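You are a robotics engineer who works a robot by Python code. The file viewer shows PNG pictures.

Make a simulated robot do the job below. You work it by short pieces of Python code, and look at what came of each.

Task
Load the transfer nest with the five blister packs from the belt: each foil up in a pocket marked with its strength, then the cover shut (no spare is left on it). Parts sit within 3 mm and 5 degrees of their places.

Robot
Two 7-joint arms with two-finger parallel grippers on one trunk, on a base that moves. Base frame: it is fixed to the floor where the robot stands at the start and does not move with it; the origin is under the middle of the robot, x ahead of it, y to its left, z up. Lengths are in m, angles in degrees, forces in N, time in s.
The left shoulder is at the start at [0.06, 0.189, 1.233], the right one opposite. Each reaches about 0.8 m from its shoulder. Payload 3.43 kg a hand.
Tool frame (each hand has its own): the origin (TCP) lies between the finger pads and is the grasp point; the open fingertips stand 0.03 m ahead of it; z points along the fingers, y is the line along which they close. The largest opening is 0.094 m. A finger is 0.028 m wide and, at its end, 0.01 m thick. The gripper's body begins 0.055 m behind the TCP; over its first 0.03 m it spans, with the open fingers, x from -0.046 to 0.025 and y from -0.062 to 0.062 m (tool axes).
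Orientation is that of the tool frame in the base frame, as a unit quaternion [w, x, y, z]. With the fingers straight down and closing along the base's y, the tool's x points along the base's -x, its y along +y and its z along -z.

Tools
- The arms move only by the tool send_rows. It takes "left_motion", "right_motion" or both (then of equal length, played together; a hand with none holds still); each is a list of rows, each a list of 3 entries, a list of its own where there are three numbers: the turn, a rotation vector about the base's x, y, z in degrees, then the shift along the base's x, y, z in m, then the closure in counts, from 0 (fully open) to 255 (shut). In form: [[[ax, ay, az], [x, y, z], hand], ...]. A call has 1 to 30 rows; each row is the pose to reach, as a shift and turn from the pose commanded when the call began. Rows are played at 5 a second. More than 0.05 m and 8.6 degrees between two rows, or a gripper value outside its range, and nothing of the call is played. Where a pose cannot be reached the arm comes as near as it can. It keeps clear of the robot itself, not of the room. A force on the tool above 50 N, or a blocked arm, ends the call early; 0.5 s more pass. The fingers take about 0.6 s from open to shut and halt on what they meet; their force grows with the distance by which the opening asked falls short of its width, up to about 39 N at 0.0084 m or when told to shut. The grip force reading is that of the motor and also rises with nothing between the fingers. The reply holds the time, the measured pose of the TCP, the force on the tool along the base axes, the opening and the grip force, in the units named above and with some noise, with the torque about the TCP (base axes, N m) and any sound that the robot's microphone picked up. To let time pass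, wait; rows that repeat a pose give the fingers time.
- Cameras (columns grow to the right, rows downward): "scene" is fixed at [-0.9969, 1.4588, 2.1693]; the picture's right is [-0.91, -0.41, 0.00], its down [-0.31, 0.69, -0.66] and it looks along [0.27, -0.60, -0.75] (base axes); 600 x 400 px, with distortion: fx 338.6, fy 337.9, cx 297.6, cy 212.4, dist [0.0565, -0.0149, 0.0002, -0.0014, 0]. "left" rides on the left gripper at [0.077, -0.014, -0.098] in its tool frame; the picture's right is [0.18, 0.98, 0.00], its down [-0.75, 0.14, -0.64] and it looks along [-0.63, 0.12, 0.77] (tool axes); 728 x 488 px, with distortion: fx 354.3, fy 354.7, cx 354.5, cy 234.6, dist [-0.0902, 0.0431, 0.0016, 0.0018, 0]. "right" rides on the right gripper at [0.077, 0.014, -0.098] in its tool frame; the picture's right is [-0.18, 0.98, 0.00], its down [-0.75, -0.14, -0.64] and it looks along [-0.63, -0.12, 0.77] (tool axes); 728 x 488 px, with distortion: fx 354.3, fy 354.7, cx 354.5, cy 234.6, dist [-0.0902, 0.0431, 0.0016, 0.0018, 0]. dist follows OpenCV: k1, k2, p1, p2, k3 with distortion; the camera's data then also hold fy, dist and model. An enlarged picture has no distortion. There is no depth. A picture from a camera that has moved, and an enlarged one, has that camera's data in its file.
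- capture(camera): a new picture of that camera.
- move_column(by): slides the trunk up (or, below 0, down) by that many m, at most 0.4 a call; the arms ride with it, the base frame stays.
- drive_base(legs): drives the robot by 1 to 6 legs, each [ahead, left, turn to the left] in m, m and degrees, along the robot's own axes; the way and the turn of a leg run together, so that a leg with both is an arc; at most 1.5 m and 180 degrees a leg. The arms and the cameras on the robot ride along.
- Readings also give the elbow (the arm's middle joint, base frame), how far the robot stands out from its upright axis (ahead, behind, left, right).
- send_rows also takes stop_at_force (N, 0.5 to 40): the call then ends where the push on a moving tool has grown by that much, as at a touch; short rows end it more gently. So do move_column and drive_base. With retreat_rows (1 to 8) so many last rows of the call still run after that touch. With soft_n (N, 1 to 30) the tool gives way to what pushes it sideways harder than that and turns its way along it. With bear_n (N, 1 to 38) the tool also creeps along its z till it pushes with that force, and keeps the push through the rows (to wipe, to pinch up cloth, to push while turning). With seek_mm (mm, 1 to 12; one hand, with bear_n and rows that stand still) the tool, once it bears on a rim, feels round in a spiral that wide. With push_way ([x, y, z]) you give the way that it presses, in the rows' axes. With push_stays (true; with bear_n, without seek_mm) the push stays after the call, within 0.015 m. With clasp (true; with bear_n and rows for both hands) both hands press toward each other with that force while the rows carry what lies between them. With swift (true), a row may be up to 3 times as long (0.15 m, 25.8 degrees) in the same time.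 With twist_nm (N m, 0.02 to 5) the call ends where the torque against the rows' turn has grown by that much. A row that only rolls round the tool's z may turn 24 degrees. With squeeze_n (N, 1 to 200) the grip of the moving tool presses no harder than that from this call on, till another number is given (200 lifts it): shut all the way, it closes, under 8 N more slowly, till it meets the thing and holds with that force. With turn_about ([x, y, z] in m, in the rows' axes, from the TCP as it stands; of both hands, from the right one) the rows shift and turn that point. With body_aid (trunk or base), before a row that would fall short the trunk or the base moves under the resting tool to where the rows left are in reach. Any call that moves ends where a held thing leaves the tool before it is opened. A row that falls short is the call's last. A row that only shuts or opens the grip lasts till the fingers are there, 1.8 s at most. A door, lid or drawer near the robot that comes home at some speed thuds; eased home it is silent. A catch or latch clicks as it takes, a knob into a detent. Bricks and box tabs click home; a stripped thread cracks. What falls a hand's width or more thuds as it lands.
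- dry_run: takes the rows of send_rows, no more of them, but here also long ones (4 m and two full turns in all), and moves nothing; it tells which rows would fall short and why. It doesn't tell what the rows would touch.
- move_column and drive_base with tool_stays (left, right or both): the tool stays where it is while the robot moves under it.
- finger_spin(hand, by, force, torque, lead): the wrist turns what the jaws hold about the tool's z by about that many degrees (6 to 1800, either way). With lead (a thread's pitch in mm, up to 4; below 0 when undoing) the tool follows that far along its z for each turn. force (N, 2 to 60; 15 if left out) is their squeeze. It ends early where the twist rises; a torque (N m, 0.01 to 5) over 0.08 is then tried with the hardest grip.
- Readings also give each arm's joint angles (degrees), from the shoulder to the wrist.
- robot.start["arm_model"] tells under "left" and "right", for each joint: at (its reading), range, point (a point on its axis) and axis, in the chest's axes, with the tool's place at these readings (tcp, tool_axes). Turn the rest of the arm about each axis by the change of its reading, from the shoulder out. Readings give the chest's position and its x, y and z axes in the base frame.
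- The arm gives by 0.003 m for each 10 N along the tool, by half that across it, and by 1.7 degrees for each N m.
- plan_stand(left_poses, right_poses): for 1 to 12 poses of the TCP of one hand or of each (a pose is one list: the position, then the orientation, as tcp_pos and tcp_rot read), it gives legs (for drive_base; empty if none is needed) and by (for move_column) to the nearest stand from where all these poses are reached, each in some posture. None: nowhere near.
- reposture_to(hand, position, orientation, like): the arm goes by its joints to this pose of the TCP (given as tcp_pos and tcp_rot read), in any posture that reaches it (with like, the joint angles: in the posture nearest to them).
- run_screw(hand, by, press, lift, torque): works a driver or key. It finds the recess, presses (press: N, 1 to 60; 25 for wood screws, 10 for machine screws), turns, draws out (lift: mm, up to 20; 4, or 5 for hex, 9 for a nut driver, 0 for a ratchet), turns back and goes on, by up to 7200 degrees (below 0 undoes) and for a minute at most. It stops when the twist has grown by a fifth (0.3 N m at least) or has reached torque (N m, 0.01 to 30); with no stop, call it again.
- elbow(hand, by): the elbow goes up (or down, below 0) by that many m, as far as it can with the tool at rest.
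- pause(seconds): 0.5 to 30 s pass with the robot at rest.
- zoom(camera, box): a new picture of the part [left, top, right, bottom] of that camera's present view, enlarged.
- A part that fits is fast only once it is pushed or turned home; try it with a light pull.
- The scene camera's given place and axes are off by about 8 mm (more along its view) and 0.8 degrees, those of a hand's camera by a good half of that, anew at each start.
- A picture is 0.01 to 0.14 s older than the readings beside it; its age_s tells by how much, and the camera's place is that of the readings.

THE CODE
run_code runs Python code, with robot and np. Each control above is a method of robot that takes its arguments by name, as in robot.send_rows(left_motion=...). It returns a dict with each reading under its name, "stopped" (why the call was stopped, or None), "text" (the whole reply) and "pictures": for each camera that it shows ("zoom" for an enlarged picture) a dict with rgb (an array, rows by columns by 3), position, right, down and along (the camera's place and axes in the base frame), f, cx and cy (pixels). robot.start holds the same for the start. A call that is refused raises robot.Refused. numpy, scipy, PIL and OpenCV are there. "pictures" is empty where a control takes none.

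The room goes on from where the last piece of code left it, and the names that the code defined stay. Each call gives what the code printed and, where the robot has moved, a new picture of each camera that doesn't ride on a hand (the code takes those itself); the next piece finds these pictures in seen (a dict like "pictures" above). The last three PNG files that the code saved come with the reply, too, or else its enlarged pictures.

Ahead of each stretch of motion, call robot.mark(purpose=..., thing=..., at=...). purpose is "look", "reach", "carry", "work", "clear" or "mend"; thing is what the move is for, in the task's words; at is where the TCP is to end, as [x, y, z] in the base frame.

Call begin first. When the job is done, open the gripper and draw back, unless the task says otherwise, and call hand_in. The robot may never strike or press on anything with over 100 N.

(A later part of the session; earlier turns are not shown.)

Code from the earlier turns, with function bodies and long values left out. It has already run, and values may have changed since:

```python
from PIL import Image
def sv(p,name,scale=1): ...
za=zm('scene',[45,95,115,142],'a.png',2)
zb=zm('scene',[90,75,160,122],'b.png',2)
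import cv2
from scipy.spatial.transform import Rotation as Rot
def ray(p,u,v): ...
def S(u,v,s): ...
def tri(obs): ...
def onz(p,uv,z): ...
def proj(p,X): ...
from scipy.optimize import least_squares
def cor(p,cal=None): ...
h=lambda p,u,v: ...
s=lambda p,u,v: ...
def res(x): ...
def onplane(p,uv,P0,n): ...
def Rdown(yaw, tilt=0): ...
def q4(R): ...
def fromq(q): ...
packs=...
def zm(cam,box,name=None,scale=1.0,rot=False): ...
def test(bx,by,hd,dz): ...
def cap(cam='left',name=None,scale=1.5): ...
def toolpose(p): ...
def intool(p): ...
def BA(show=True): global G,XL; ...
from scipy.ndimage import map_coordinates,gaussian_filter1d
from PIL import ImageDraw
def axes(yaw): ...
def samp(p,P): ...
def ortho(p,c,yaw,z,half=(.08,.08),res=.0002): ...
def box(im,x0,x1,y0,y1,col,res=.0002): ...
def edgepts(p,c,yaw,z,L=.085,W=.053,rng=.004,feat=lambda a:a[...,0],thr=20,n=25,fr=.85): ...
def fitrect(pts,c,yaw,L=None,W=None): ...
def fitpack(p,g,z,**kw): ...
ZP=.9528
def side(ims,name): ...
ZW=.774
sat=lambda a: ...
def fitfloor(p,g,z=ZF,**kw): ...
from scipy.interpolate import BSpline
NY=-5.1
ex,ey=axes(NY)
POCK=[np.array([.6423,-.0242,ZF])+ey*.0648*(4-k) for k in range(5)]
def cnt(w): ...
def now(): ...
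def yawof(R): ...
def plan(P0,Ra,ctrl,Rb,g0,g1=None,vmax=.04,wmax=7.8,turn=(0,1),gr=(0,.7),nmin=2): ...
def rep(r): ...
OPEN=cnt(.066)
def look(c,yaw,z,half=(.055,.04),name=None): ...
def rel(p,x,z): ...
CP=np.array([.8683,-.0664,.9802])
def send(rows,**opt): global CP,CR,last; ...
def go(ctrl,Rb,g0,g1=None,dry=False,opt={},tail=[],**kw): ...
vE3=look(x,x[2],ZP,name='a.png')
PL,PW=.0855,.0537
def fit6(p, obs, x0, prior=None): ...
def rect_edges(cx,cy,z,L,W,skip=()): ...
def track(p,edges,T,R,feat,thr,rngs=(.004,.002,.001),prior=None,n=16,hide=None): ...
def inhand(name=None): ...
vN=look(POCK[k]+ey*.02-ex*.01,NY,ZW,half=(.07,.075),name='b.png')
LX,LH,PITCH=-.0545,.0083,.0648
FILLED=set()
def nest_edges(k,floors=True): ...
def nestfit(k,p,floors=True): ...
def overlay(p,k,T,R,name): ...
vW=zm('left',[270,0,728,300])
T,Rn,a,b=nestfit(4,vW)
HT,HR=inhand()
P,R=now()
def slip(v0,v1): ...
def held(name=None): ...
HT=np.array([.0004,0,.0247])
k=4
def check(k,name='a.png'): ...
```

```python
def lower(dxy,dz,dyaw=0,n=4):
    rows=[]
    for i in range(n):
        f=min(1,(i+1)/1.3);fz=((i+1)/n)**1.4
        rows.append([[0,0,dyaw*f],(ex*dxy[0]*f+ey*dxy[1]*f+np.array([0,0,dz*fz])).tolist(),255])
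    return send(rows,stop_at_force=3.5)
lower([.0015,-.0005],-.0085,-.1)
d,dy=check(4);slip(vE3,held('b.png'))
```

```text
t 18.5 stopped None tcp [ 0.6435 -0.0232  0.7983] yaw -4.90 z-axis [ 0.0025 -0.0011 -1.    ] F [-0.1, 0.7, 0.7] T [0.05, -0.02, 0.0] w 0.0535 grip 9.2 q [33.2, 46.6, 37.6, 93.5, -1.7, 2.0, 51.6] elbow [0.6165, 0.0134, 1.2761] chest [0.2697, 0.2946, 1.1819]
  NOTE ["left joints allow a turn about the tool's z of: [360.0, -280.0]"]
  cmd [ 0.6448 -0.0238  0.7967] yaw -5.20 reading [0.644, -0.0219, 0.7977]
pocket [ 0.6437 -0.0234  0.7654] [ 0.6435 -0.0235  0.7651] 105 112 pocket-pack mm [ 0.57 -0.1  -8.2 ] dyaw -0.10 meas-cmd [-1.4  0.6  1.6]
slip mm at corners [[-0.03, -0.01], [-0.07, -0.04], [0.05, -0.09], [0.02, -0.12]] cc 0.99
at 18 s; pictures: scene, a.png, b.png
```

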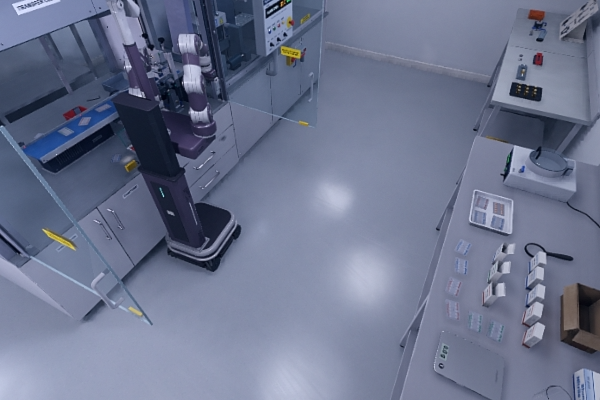

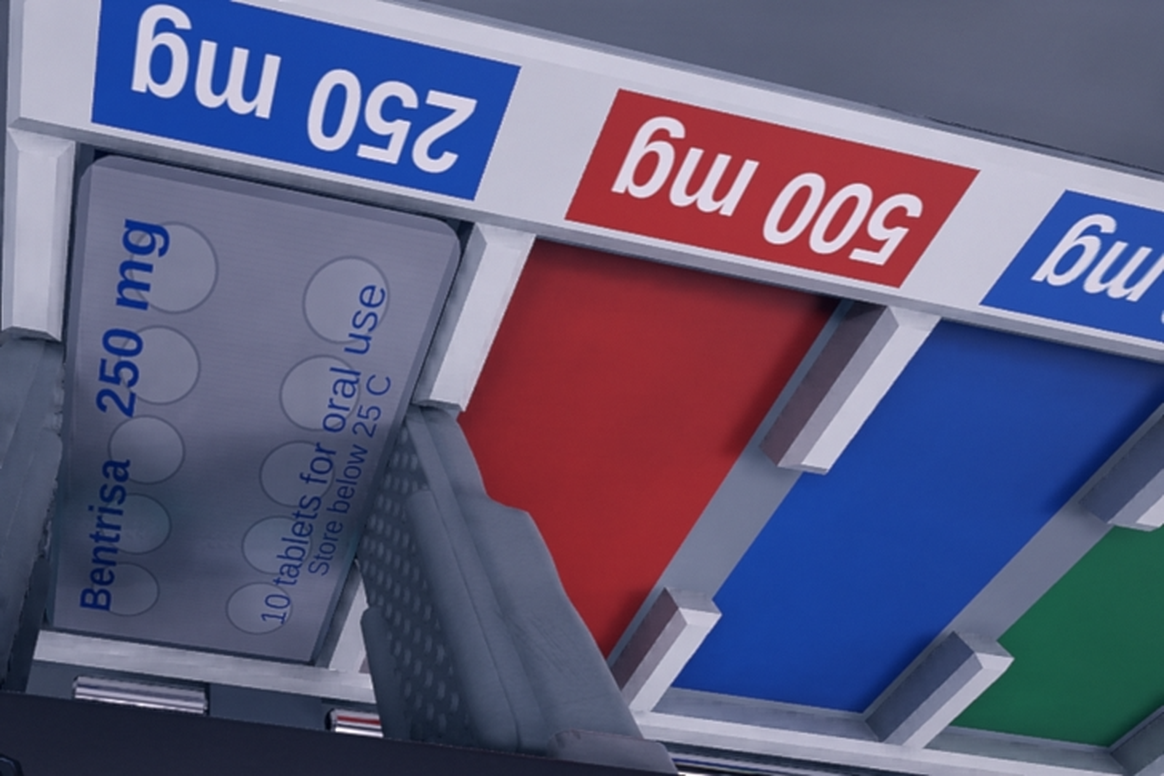

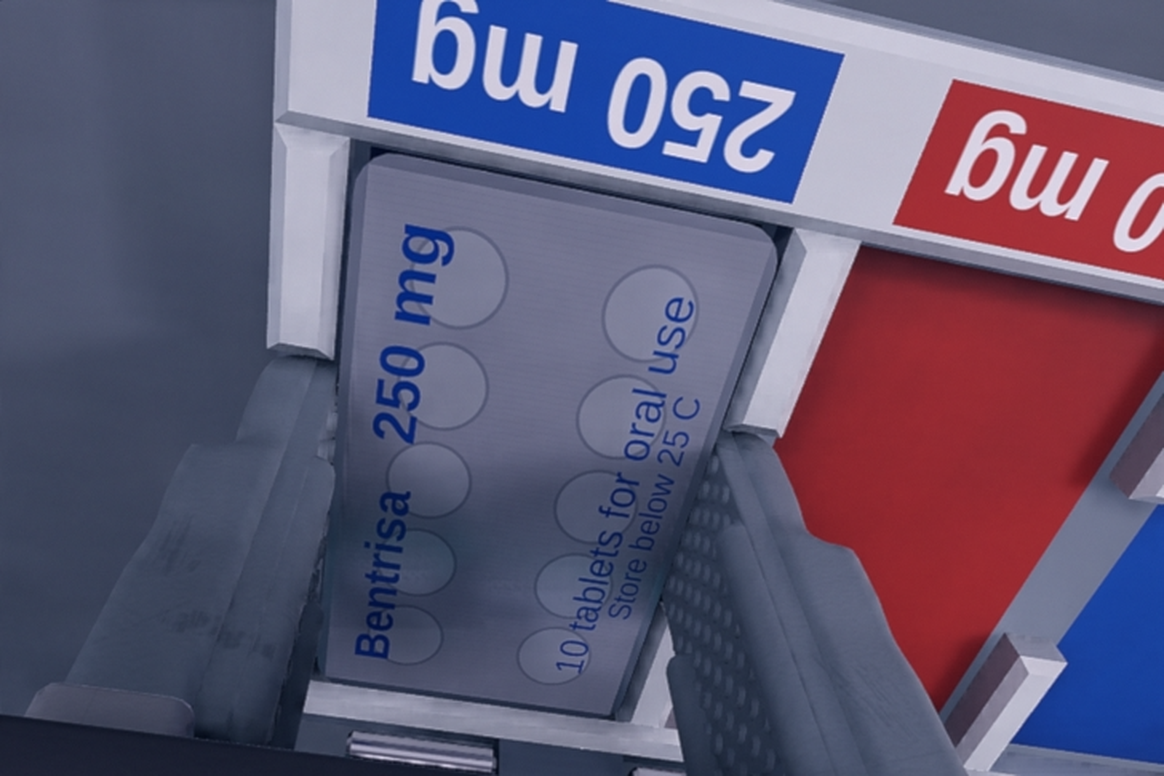

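```python
REL=cnt(.0569);print(REL)
robot.mark(purpose='clear',thing='250 mg blister pack',at=list(CP+[0,0,-.0012]))
dd=(ex*.0003+[0,0,-.0012]).tolist()
send([[[0,0,0],dd,255],[[0,0,0],dd,REL]])
d,dy=check(4);slip(vE3,held('b.png'))
```

```text
101
t 19.1 stopped None tcp [ 0.6442 -0.0236  0.7959] yaw -5.49 z-axis [ 0.0016  0.0003 -1.    ] F [0.0, 0.2, -0.6] T [-0.01, -0.02, 0.0] w 0.0563 grip 0.0 q [33.3, 46.9, 37.5, 93.3, -1.7, 2.2, 51.2] elbow [0.6182, 0.016, 1.2714] chest [0.2697, 0.2945, 1.1819]
  NOTE ["left joints allow a turn about the tool's z of: [360.0, -280.0]"]
  cmd [ 0.6451 -0.0239  0.7955] yaw -5.20 reading [0.6454, -0.0221, 0.7968]
pocket [ 0.644  -0.0236  0.7643] [ 0.6438 -0.0237  0.764 ] 103 112 pocket-pack mm [ 0.16  0.01 -6.92] dyaw 0.38 meas-cmd [-1.   0.2  0.4]
Traceback (most recent call last):
  File "code29", line 5, in <module>
    d,dy=check(4);slip(vE3,held('b.png'))
                  ~~~~^^^^^^^^^^^^^^^^^^^
  File "code27", line 4, in slip
    cc,W=cv2.findTransformECC(a,b,np.eye(2,3,dtype=np.float32),cv2.MOTION_AFFINE,(3,100,1e-6),None,7)
         ~~~~~~~~~~~~~~~~~~~~^^^^^^^^^^^^^^^^^^^^^^^^^^^^^^^^^^^^^^^^^^^^^^^^^^^^^^^^^^^^^^^^^^^^^^^^
cv2.error: OpenCV(4.12.0) /io/opencv/modules/video/src/ecc.cpp:589: error: (-7:Iterations do not converge) The algorithm stopped before its convergence. The correlation is going to be minimized. Images may be uncorrelated or non-overlapped in function 'findTransformECC'
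at 19 s; pictures: scene, a.png, b.png
```

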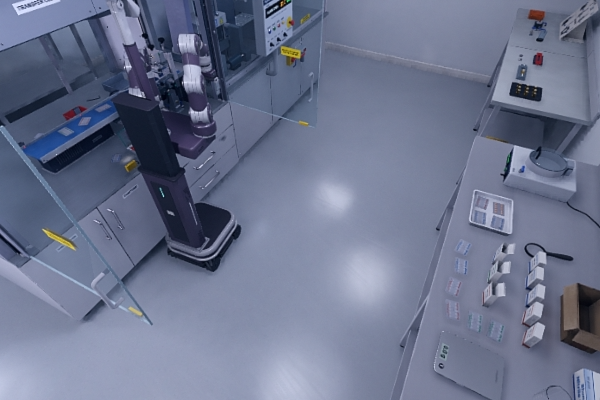

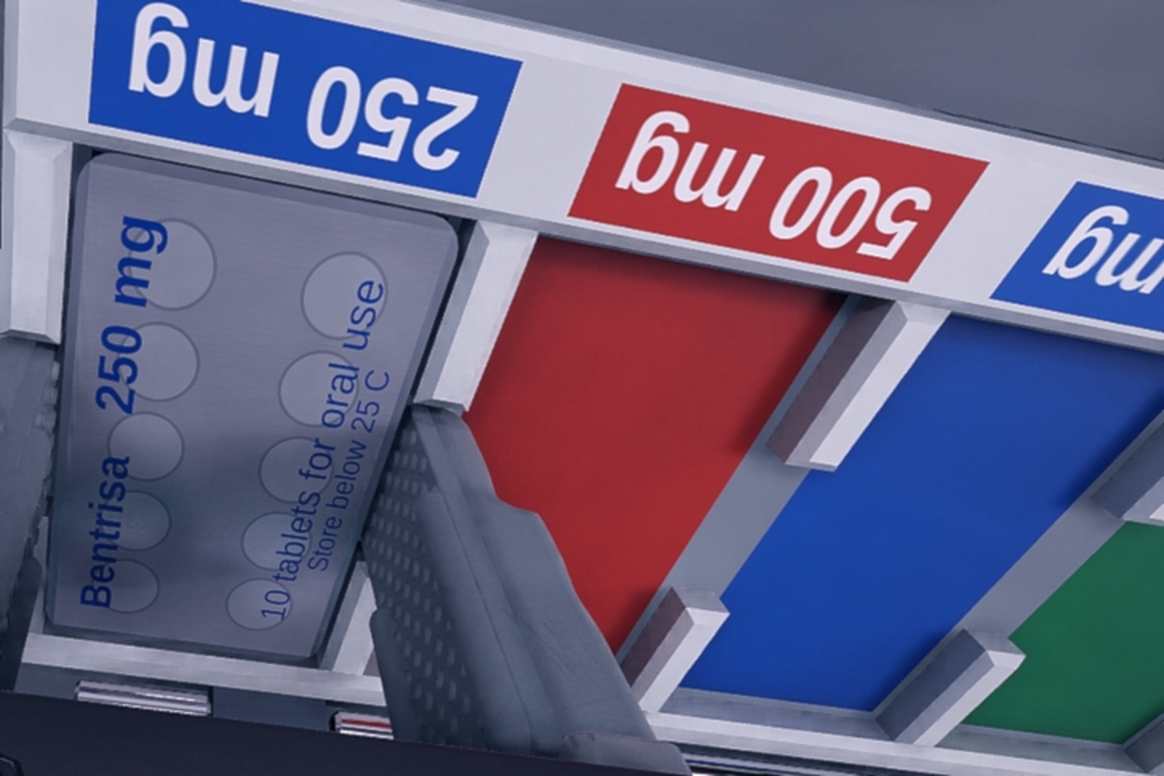

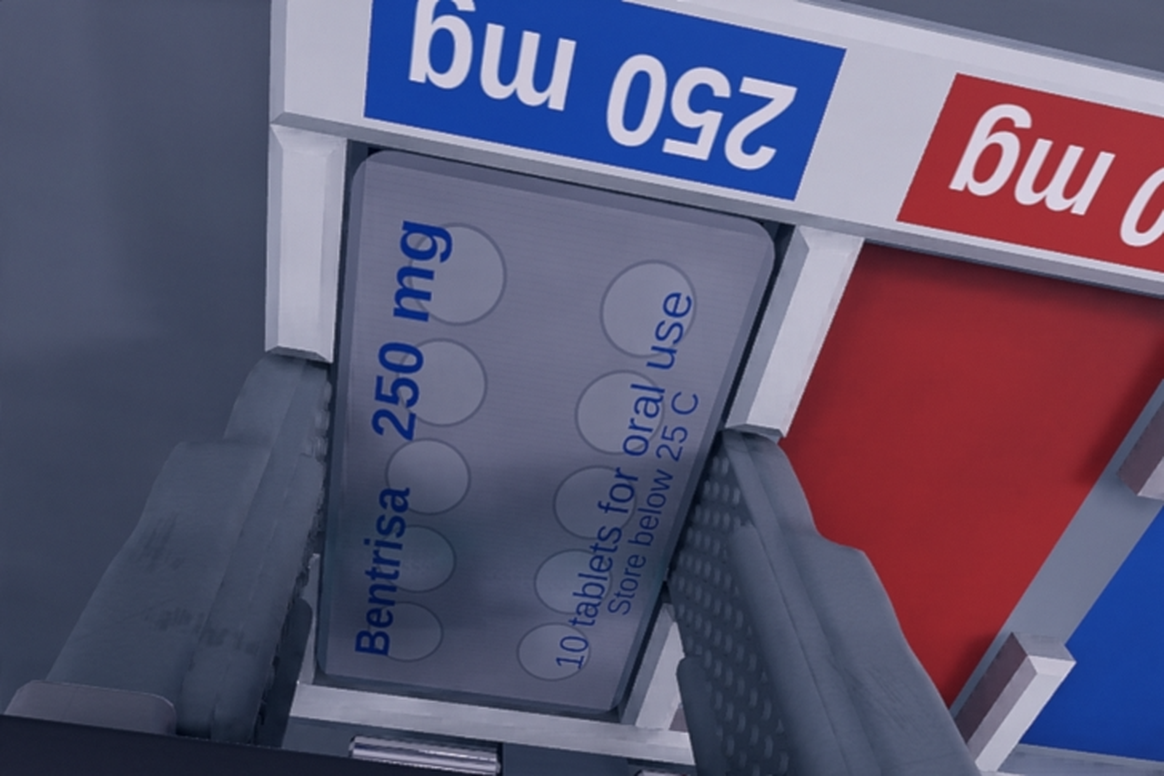

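```python
FILLED.add(4)
ims=[]
for n in('C500','D250','A100','B500'):
    g=packs[n];im=ortho(za if n!='D250' else zb,g,g[2],.9468,half=(.07,.07),res=.0004)
    box(im,-.0428,.0428,-.027,.027,'yellow',.0004);box(im,-.014,.014,.031,.041,'red',.0004);box(im,-.014,.014,-.031,-.041,'red',.0004);ims.append(im)
side(ims,'a.png')
```

```text
at 19 s; pictures: a.png
```

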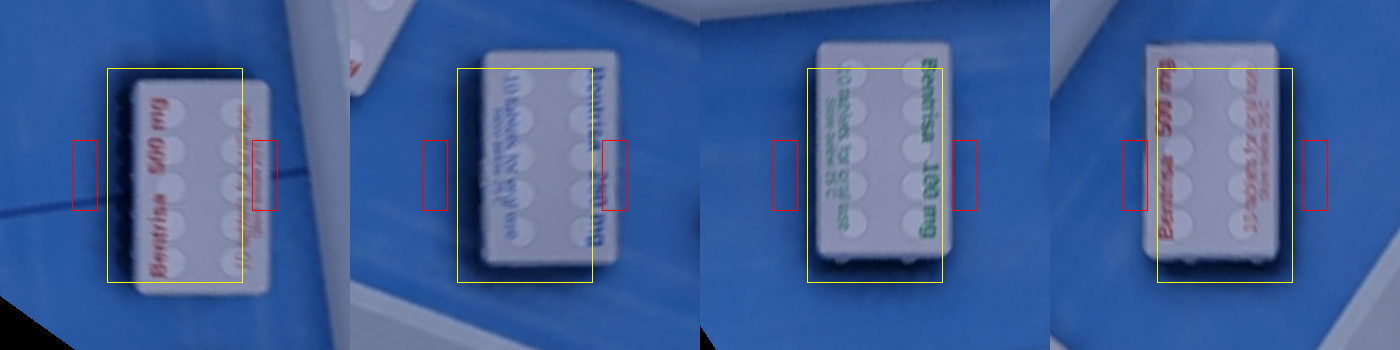

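```python
def plan(P0,Ra,ctrl,Rb,g0,g1=None,vmax=.04,wmax=7.8,turn=(0,1),gr=(.25,.7),v0=None,v1=None):
    pts=np.array([P0]+[np.array(c,float) for c in ctrl]);k=min(2,len(pts)-1)
    kn=np.r_[np.zeros(k),np.linspace(0,1,len(pts)-k+1),np.ones(k)]
    C=BSpline(kn,pts,k)(np.linspace(0,1,800));sl=np.r_[0,np.cumsum(np.linalg.norm(np.diff(C,axis=0),axis=1))];f=sl/max(sl[-1],1e-9)
    rv=(Rb*Ra.inv()).as_rotvec(degrees=True);ft=np.clip((f-turn[0])/(turn[1]-turn[0]),0,1);ft=.5*ft+.5*ft*ft*(3-2*ft)
    sm=(sl[1:]+sl[:-1])/2
    v=np.minimum(vmax,np.minimum((v0 or .006)+.6*sm,(v1 or .003)+.55*(sl[-1]-sm)))
    cost=np.r_[0,np.cumsum(np.maximum(np.diff(sl)/v,np.diff(ft)*np.linalg.norm(rv)/wmax))]
    n=int(np.ceil(cost[-1]));rows=[];g1=g0 if g1 is None else g1
    for c in np.arange(1,n+1)/n*cost[-1]:
        P=np.array([np.interp(c,cost,C[:,j]) for j in range(3)]);a=np.interp(c,cost,ft);gg=np.clip((np.interp(c,cost,f)-gr[0])/(gr[1]-gr[0]),0,1)
        rows.append([(rv*a).tolist(),(P-P0).tolist(),int(g1 if gg>0 else g0)])
    return rows
def topack(n,thing):
    global vP,xP
    g=np.array(packs[n])+[.002,0,0]
    robot.mark(purpose='reach',thing=thing,at=[g[0],g[1],.978])
    go([[CP[0],CP[1],.86],[CP[0]+.003,CP[1],1.025],[g[0]-.004,g[1]-.002,1.02],[g[0],g[1],.996]],Rdown(g[2]),REL,OPEN,turn=(.17,.96),v0=.004)
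    cap('left','a.png');vP=look(g,g[2],ZP,name='b.png');r=fitpack(vP,g,ZP);xP=r[0];print(r)
    T,Rp,a,b=track(vP,rect_edges(0,0,0,PL,PW),np.array([xP[0],xP[1],ZP]),Rot.from_euler('z',xP[2],degrees=True),lambda a:a[...,0],20,prior=.003)
    print('6dof',T,Rp.as_euler('xyz',degrees=True),a,b);return T,xP[2]
TP,YP=topack('C500','500 mg blister pack')
```

```text
t 23.4 stopped None tcp [0.9129 0.1659 0.9941] yaw 78.14 z-axis [ 0.0012 -0.0006 -1.    ] F [0.5, -0.7, -0.1] T [-0.01, 0.01, 0.02] w 0.0664 grip 0.1 q [78.8, 37.4, 16.7, 81.9, 0.2, 43.8, 87.4] elbow [0.7007, 0.202, 1.3752] chest [0.2678, 0.2955, 1.1824]
  NOTE ["left joints allow a turn about the tool's z of: [260.0, -80.0]"]
  cmd [0.9127 0.1639 0.996 ] yaw 78.46 reading [0.9124, 0.167, 0.9966]
(array([ 0.9148,  0.1649, 78.4499,  0.0846,  0.0532]), array([25, 25, 21, 25]), np.float64(0.02))
6dof [0.9149 0.1657 0.9513] [ 0.0102  0.0569 78.459 ] 62 63
at 23 s; pictures: scene, a.png, b.png
```

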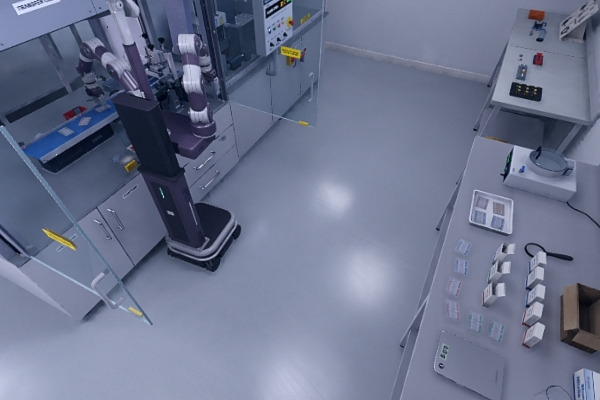

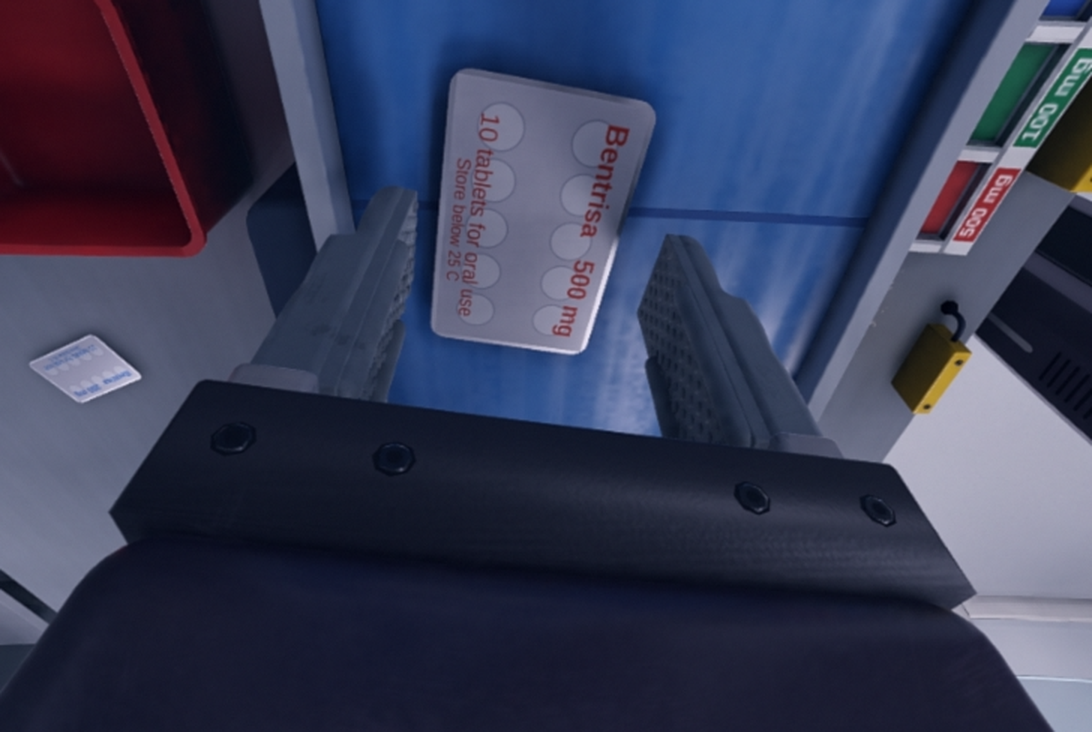

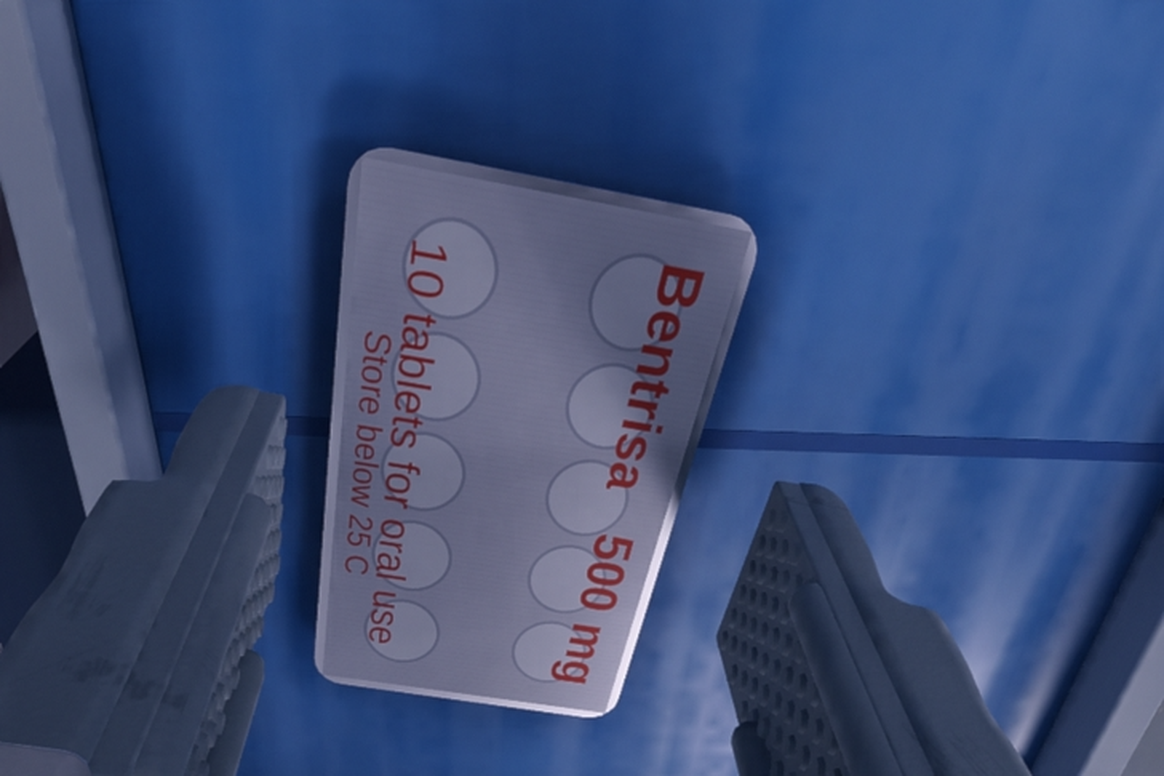

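```python
def grasp(thing):
    global HT,HR,vH
    P,R=toolpose(vP)
    tgt=TP-.4*(P-CP);tgt[2]=.5*(CP[2]-(P[2]-TP[2]-.0253))+.5*.9781
    robot.mark(purpose='reach',thing=thing,at=list(tgt))
    go([[tgt[0],tgt[1],(CP[2]+tgt[2])/2],tgt],Rdown(YP),OPEN,tail=[255],opt=dict(squeeze_n=10),v1=.002)
    HT,HR=inhand('a.png');vH=held()
grasp('500 mg blister pack')
```

```text
t 25.6 stopped None tcp [0.9145 0.1656 0.9781] yaw 78.16 z-axis [-0.0037  0.0012 -1.    ] F [-0.3, 1.5, 0.2] T [-0.02, 0.0, -0.02] w 0.0534 grip 8.2 q [78.9, 39.7, 17.3, 80.7, 0.1, 42.4, 87.5] elbow [0.7078, 0.2017, 1.3604] chest [0.2678, 0.2956, 1.1824]
  NOTE ["left joints allow a turn about the tool's z of: [260.0, -80.0]"]
  cmd [0.9148 0.165  0.9783] yaw 78.45 reading [0.914, 0.1673, 0.9781]
in hand [0.0009 0.     0.0244] [ 0.8529  0.116  -0.1087] 59 60
at 26 s; pictures: scene, a.png
```

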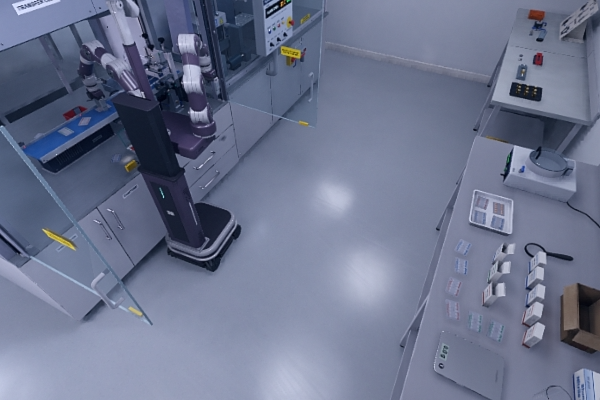

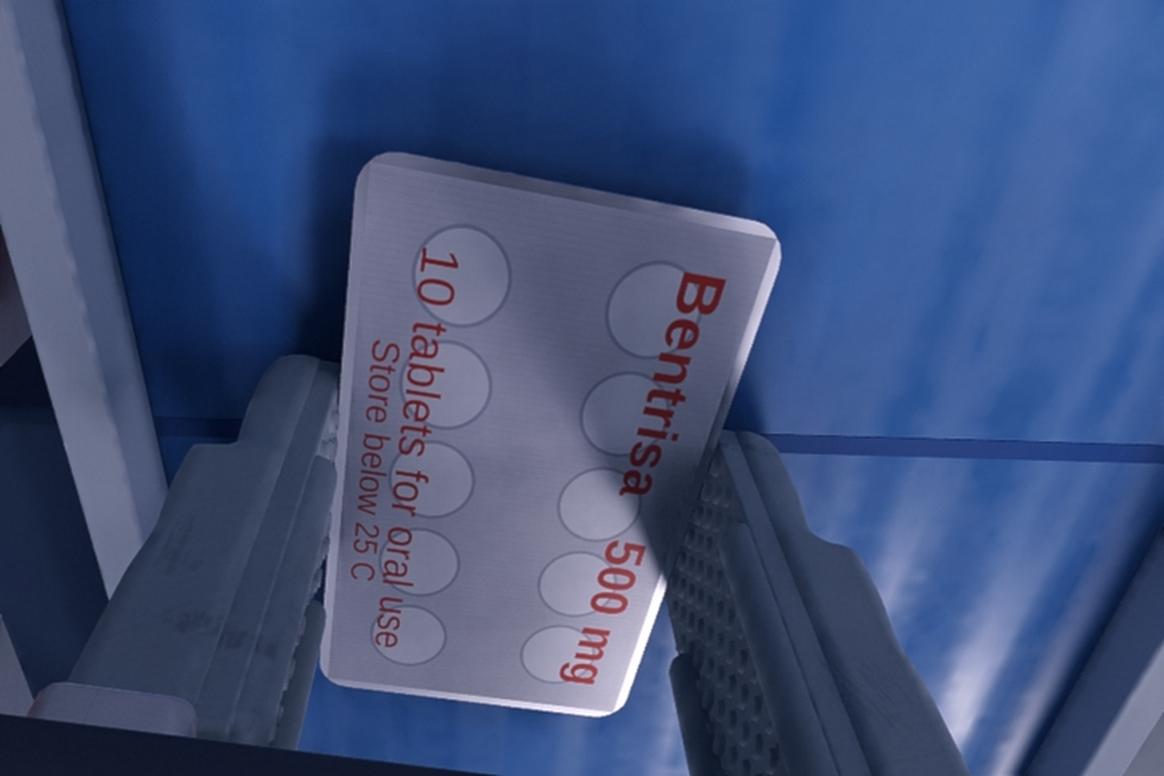

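```python
POCK=[np.array([.6435,-.0233,.7645])+ey*.0648*(4-k) for k in range(5)]
def slip(v0,v1):
    a,b=[np.asarray(ortho(intool(v),[0,0],0,.0247,half=(.038,.023),res=.0001)).astype(np.float32) for v in(v0,v1)]
    a,b=[i[...,0]+i[...,1] for i in(a,b)];a,b=[i/cv2.GaussianBlur(i,(0,0),12) for i in(a,b)];o=[]
    for y0 in(30,400):
        m=cv2.matchTemplate(b[y0-30:y0+350],a[y0:y0+320,30:-30],cv2.TM_CCOEFF_NORMED);_,cc,_,l=cv2.minMaxLoc(m);o.append(((l[1]-30)/10,(l[0]-30)/10,round(cc,2)))
    print('print shift mm (x,y,cc)',o)
def topocket(k,thing,turn=(.06,.72)):
    c=POCK[k]+ex*(.0012+HT[0]*.6)
    robot.mark(purpose='carry',thing=thing,at=[c[0],c[1],.795])
    go([[CP[0]-.002,CP[1],1.018],[c[0]+.003,c[1],1.02],[c[0],c[1],.86],[c[0],c[1],.8065]],Rdown(NY-.05),255,turn=turn,v1=.0015)
    slip(vH,held());return check(k)
d,dy=topocket(3,'500 mg blister pack')
```

```text
t 30.1 stopped None tcp [0.6512 0.0418 0.807 ] yaw -5.10 z-axis [-0.0035 -0.0032 -1.    ] F [-0.3, -0.1, -0.7] T [0.0, 0.01, -0.04] w 0.0535 grip 8.3 q [42.6, 41.6, 41.8, 101.9, -3.2, -5.4, 43.7] elbow [0.6466, 0.0511, 1.2854] chest [0.2687, 0.2954, 1.1823]
  NOTE ["left joints allow a turn about the tool's z of: [360.0, -290.0]"]
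  cmd [0.651  0.0411 0.8065] yaw -5.15 reading [0.6527, 0.0432, 0.8078]
print shift mm (x,y,cc) [(0.0, 0.0, 0.98), (0.0, 0.0, 0.97)]
pocket [0.6498 0.0409 0.765 ] [0.6497 0.0408 0.7646] 137 137 pocket-pack mm [ -0.4   -0.9  -17.62] dyaw 0.08 meas-cmd [0.2 0.7 0.5]
at 30 s; pictures: scene, a.png
```

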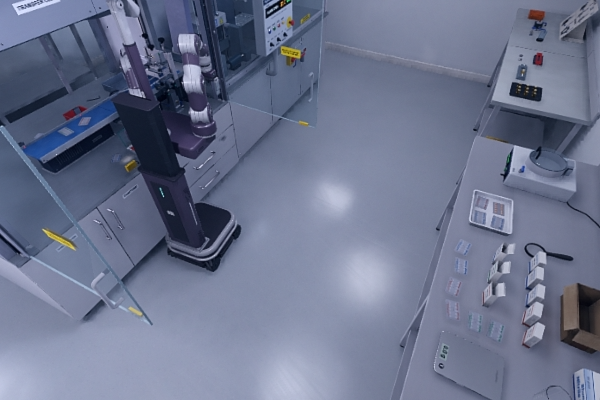

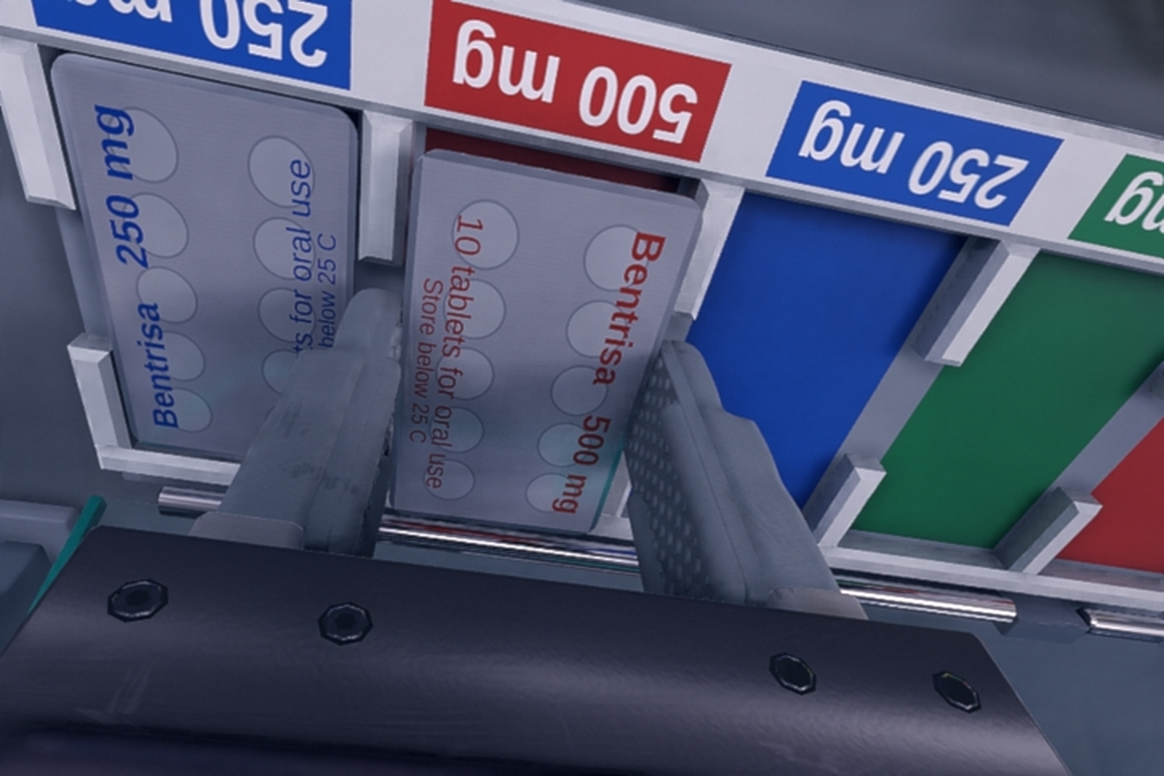

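```python
lower([-.0006,-.0006],-.0106,.05)
d,dy=check(3);slip(vH,held('b.png'))
```

```text
t 31.2 stopped None tcp [0.6492 0.0418 0.7954] yaw -5.10 z-axis [-0.0037 -0.0016 -1.    ] F [0.5, -0.6, 1.0] T [0.04, 0.03, 0.0] w 0.0535 grip 8.5 q [42.3, 43.5, 42.2, 100.5, -2.8, -6.1, 43.6] elbow [0.6474, 0.048, 1.2751] chest [0.2687, 0.2954, 1.1823]
  NOTE ["left joints allow a turn about the tool's z of: [360.0, -290.0]"]
  cmd [0.6504 0.0405 0.7959] yaw -5.10 reading [0.6503, 0.0425, 0.7974]
pocket [0.6495 0.0415 0.7633] [0.6494 0.0414 0.763 ] 136 136 pocket-pack mm [ 1.29 -0.3  -7.74] dyaw 0.06 meas-cmd [-1.1  1.3 -0.5]
print shift mm (x,y,cc) [(0.0, 0.0, 0.98), (0.0, 0.0, 0.98)]
at 31 s; pictures: scene, a.png, b.png
```

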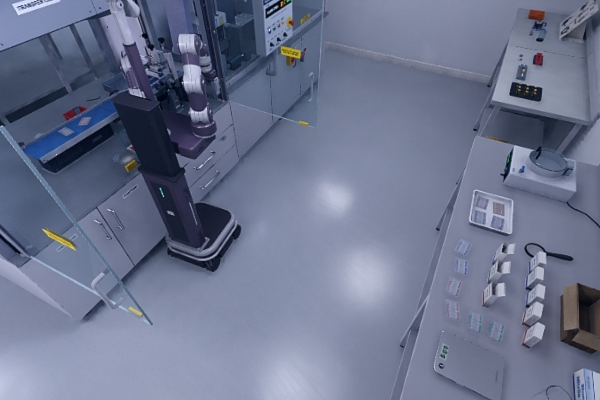

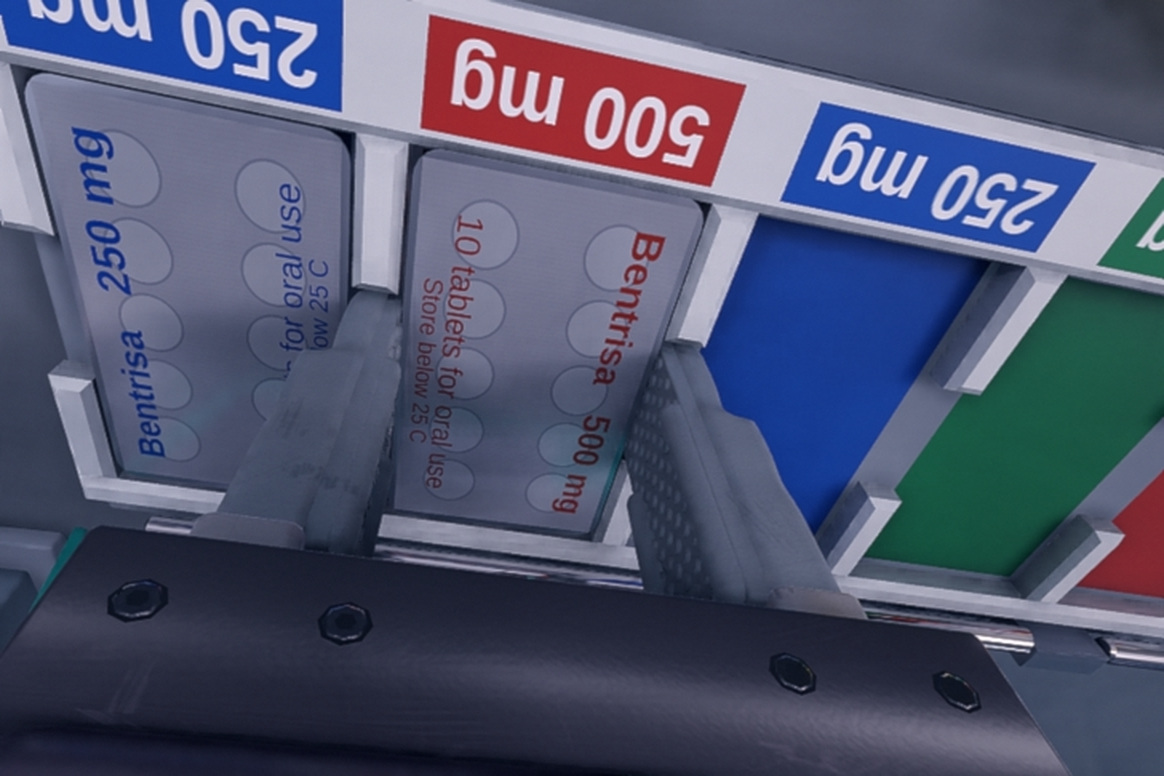

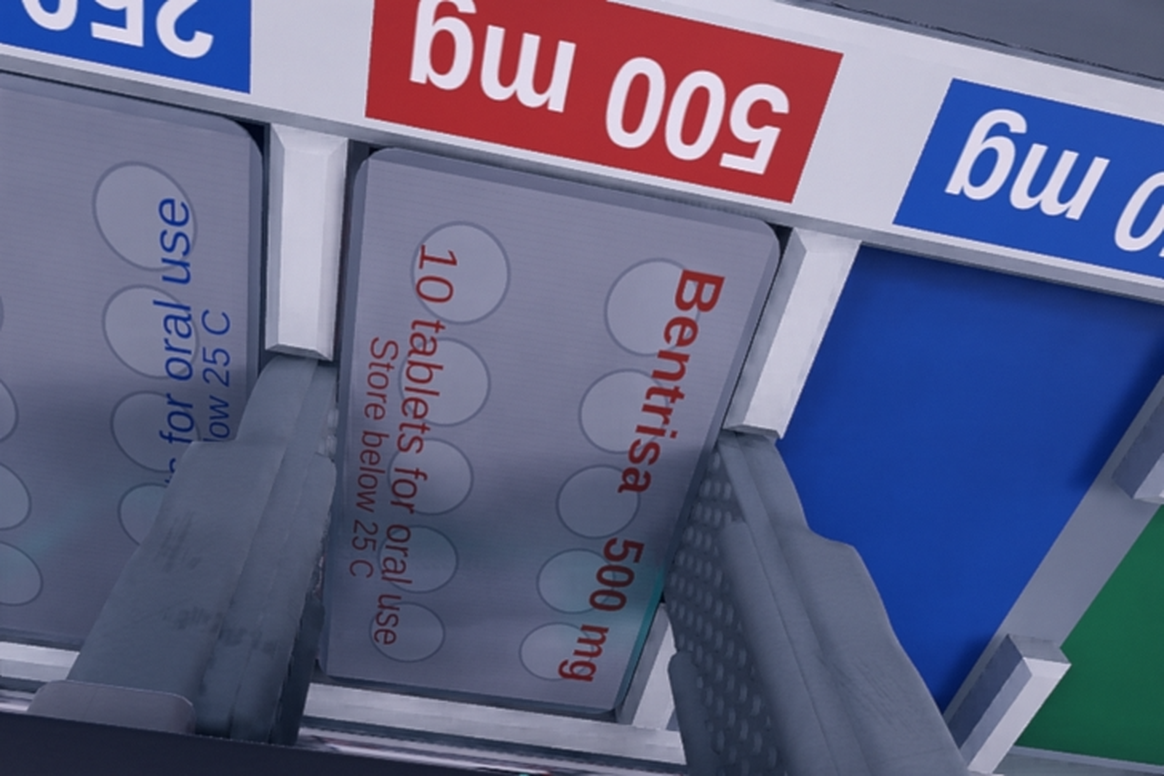

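```python
def release(k,d,thing):
    dd=(ex*(d@ex)*.7+ey*(d@ey)*.5+[0,0,min(0,d[2]+.0067)]).tolist()
    robot.mark(purpose='clear',thing=thing,at=list(CP+dd))
    send([[[0,0,0],dd,255],[[0,0,0],dd,REL]])
    check(k);slip(vH,held('b.png'));FILLED.add(k)
release(3,d,'500 mg blister pack')
```

```text
t 31.9 stopped None tcp [0.6525 0.0407 0.7964] yaw -5.14 z-axis [ 0.0037  0.0016 -1.    ] F [-0.3, -0.4, 0.2] T [-0.01, 0.01, -0.03] w 0.0566 grip 0.3 q [42.1, 43.4, 42.7, 99.8, 1.5, -5.9, 39.5] elbow [0.6432, 0.0496, 1.2775] chest [0.2687, 0.2954, 1.1823]
  NOTE ["left joints allow a turn about the tool's z of: [360.0, -290.0]"]
  cmd [0.6512 0.0403 0.7949] yaw -5.10 reading [0.6516, 0.0417, 0.7962]
pocket [0.6512 0.0406 0.7654] [0.6512 0.0405 0.7651] 131 131 pocket-pack mm [-0.46 -0.23 -6.61] dyaw 0.10 meas-cmd [1.3 0.4 1.5]
print shift mm (x,y,cc) [(-0.3, 0.1, 0.94), (-0.5, 0.1, 0.9)]
at 32 s; pictures: scene, a.png, b.png
```

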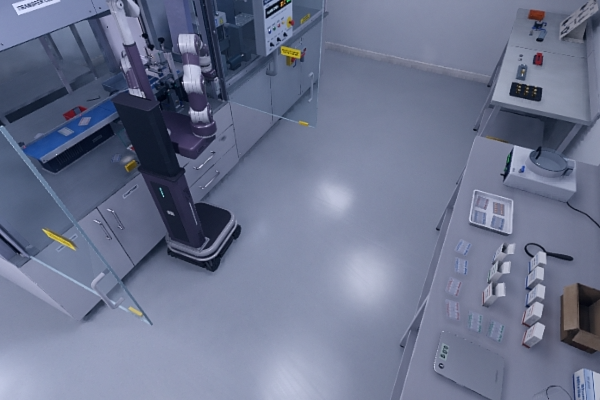

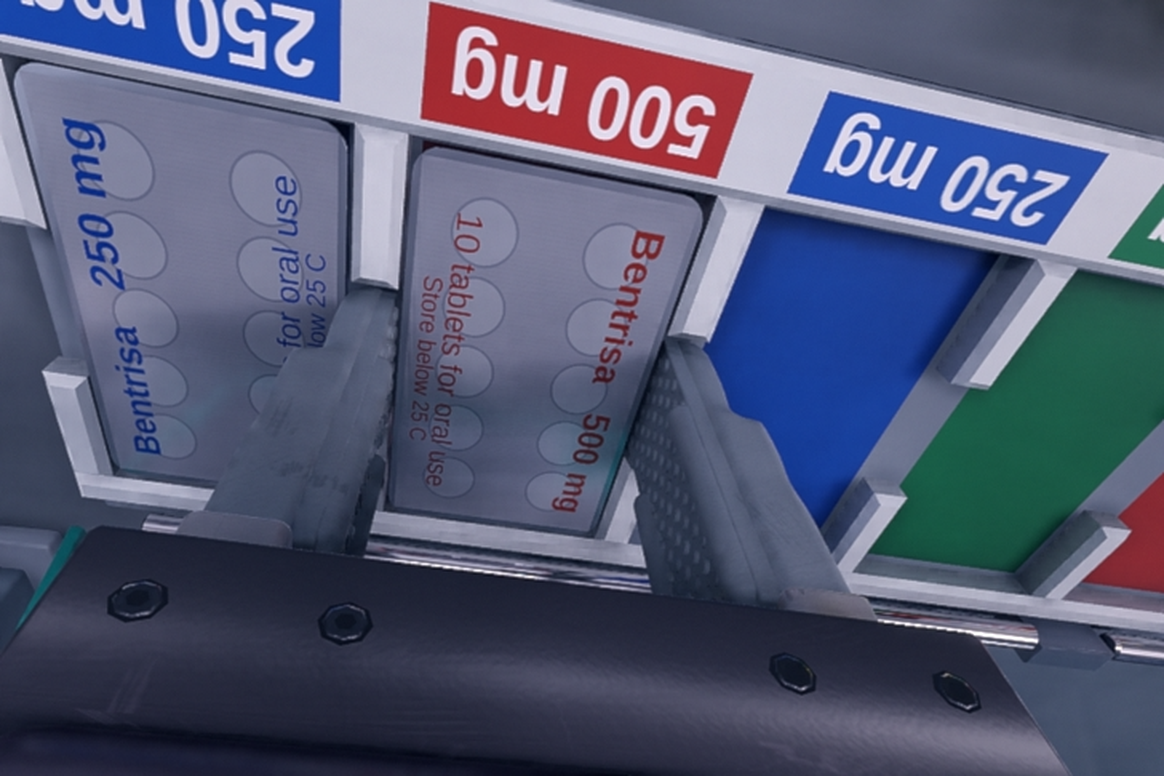

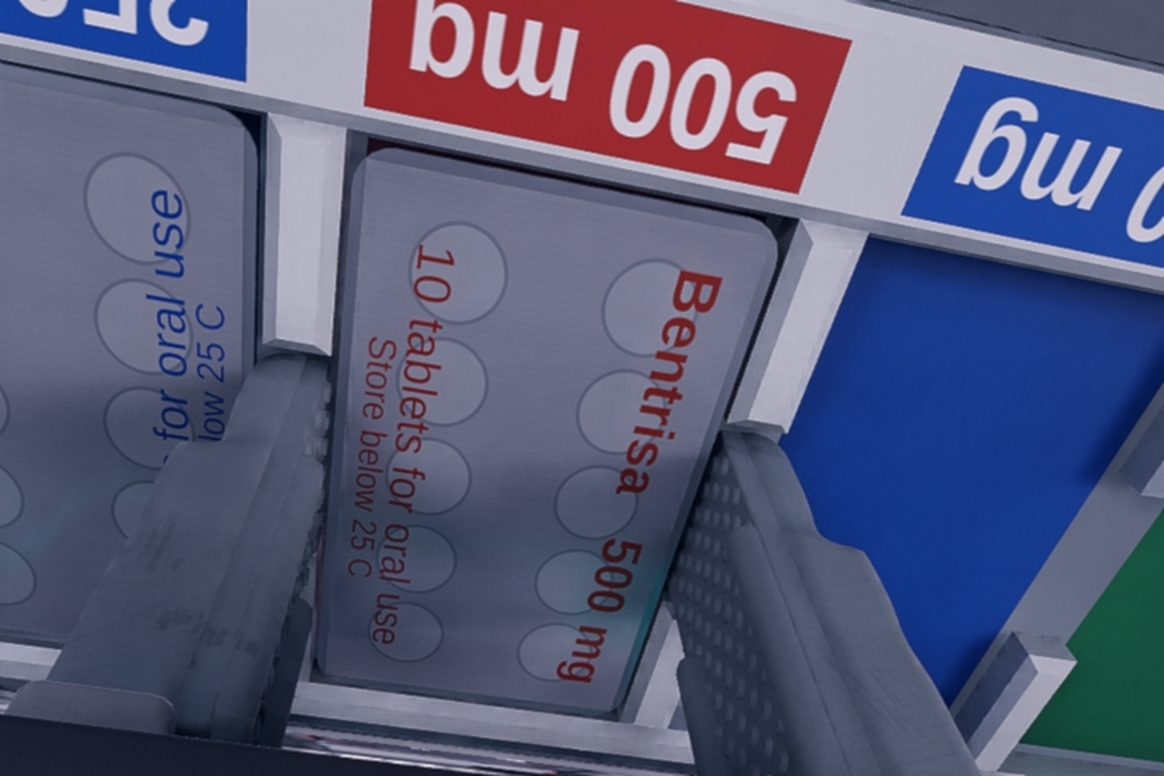

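```python
for n in('D250','A100','B500'): packs[n]=np.array(packs[n])+[.0018,.0005,0]
TP,YP=topack('D250','250 mg blister pack')
```

```text
t 35.8 stopped None tcp [0.88   0.0492 0.9946] yaw 17.16 z-axis [-0.0003 -0.0009 -1.    ] F [0.3, 0.2, -0.3] T [0.0, -0.04, 0.01] w 0.0664 grip 0.1 q [63.8, 41.0, 10.2, 85.3, 0.2, 43.4, 41.4] elbow [0.6834, 0.1355, 1.3739] chest [0.271, 0.2966, 1.1825]
  NOTE ["left joints allow a turn about the tool's z of: [210.0, -130.0]"]
  cmd [0.88   0.0495 0.996 ] yaw 17.20 reading [0.8786, 0.0506, 0.996]
(array([ 0.8802,  0.0487, 17.3421,  0.0848,  0.0534]), array([25, 25, 25, 25]), np.float64(0.01))
6dof [0.8807 0.049  0.9517] [ 0.0157  0.064  17.3317] 64 64
at 36 s; pictures: scene, a.png, b.png
```

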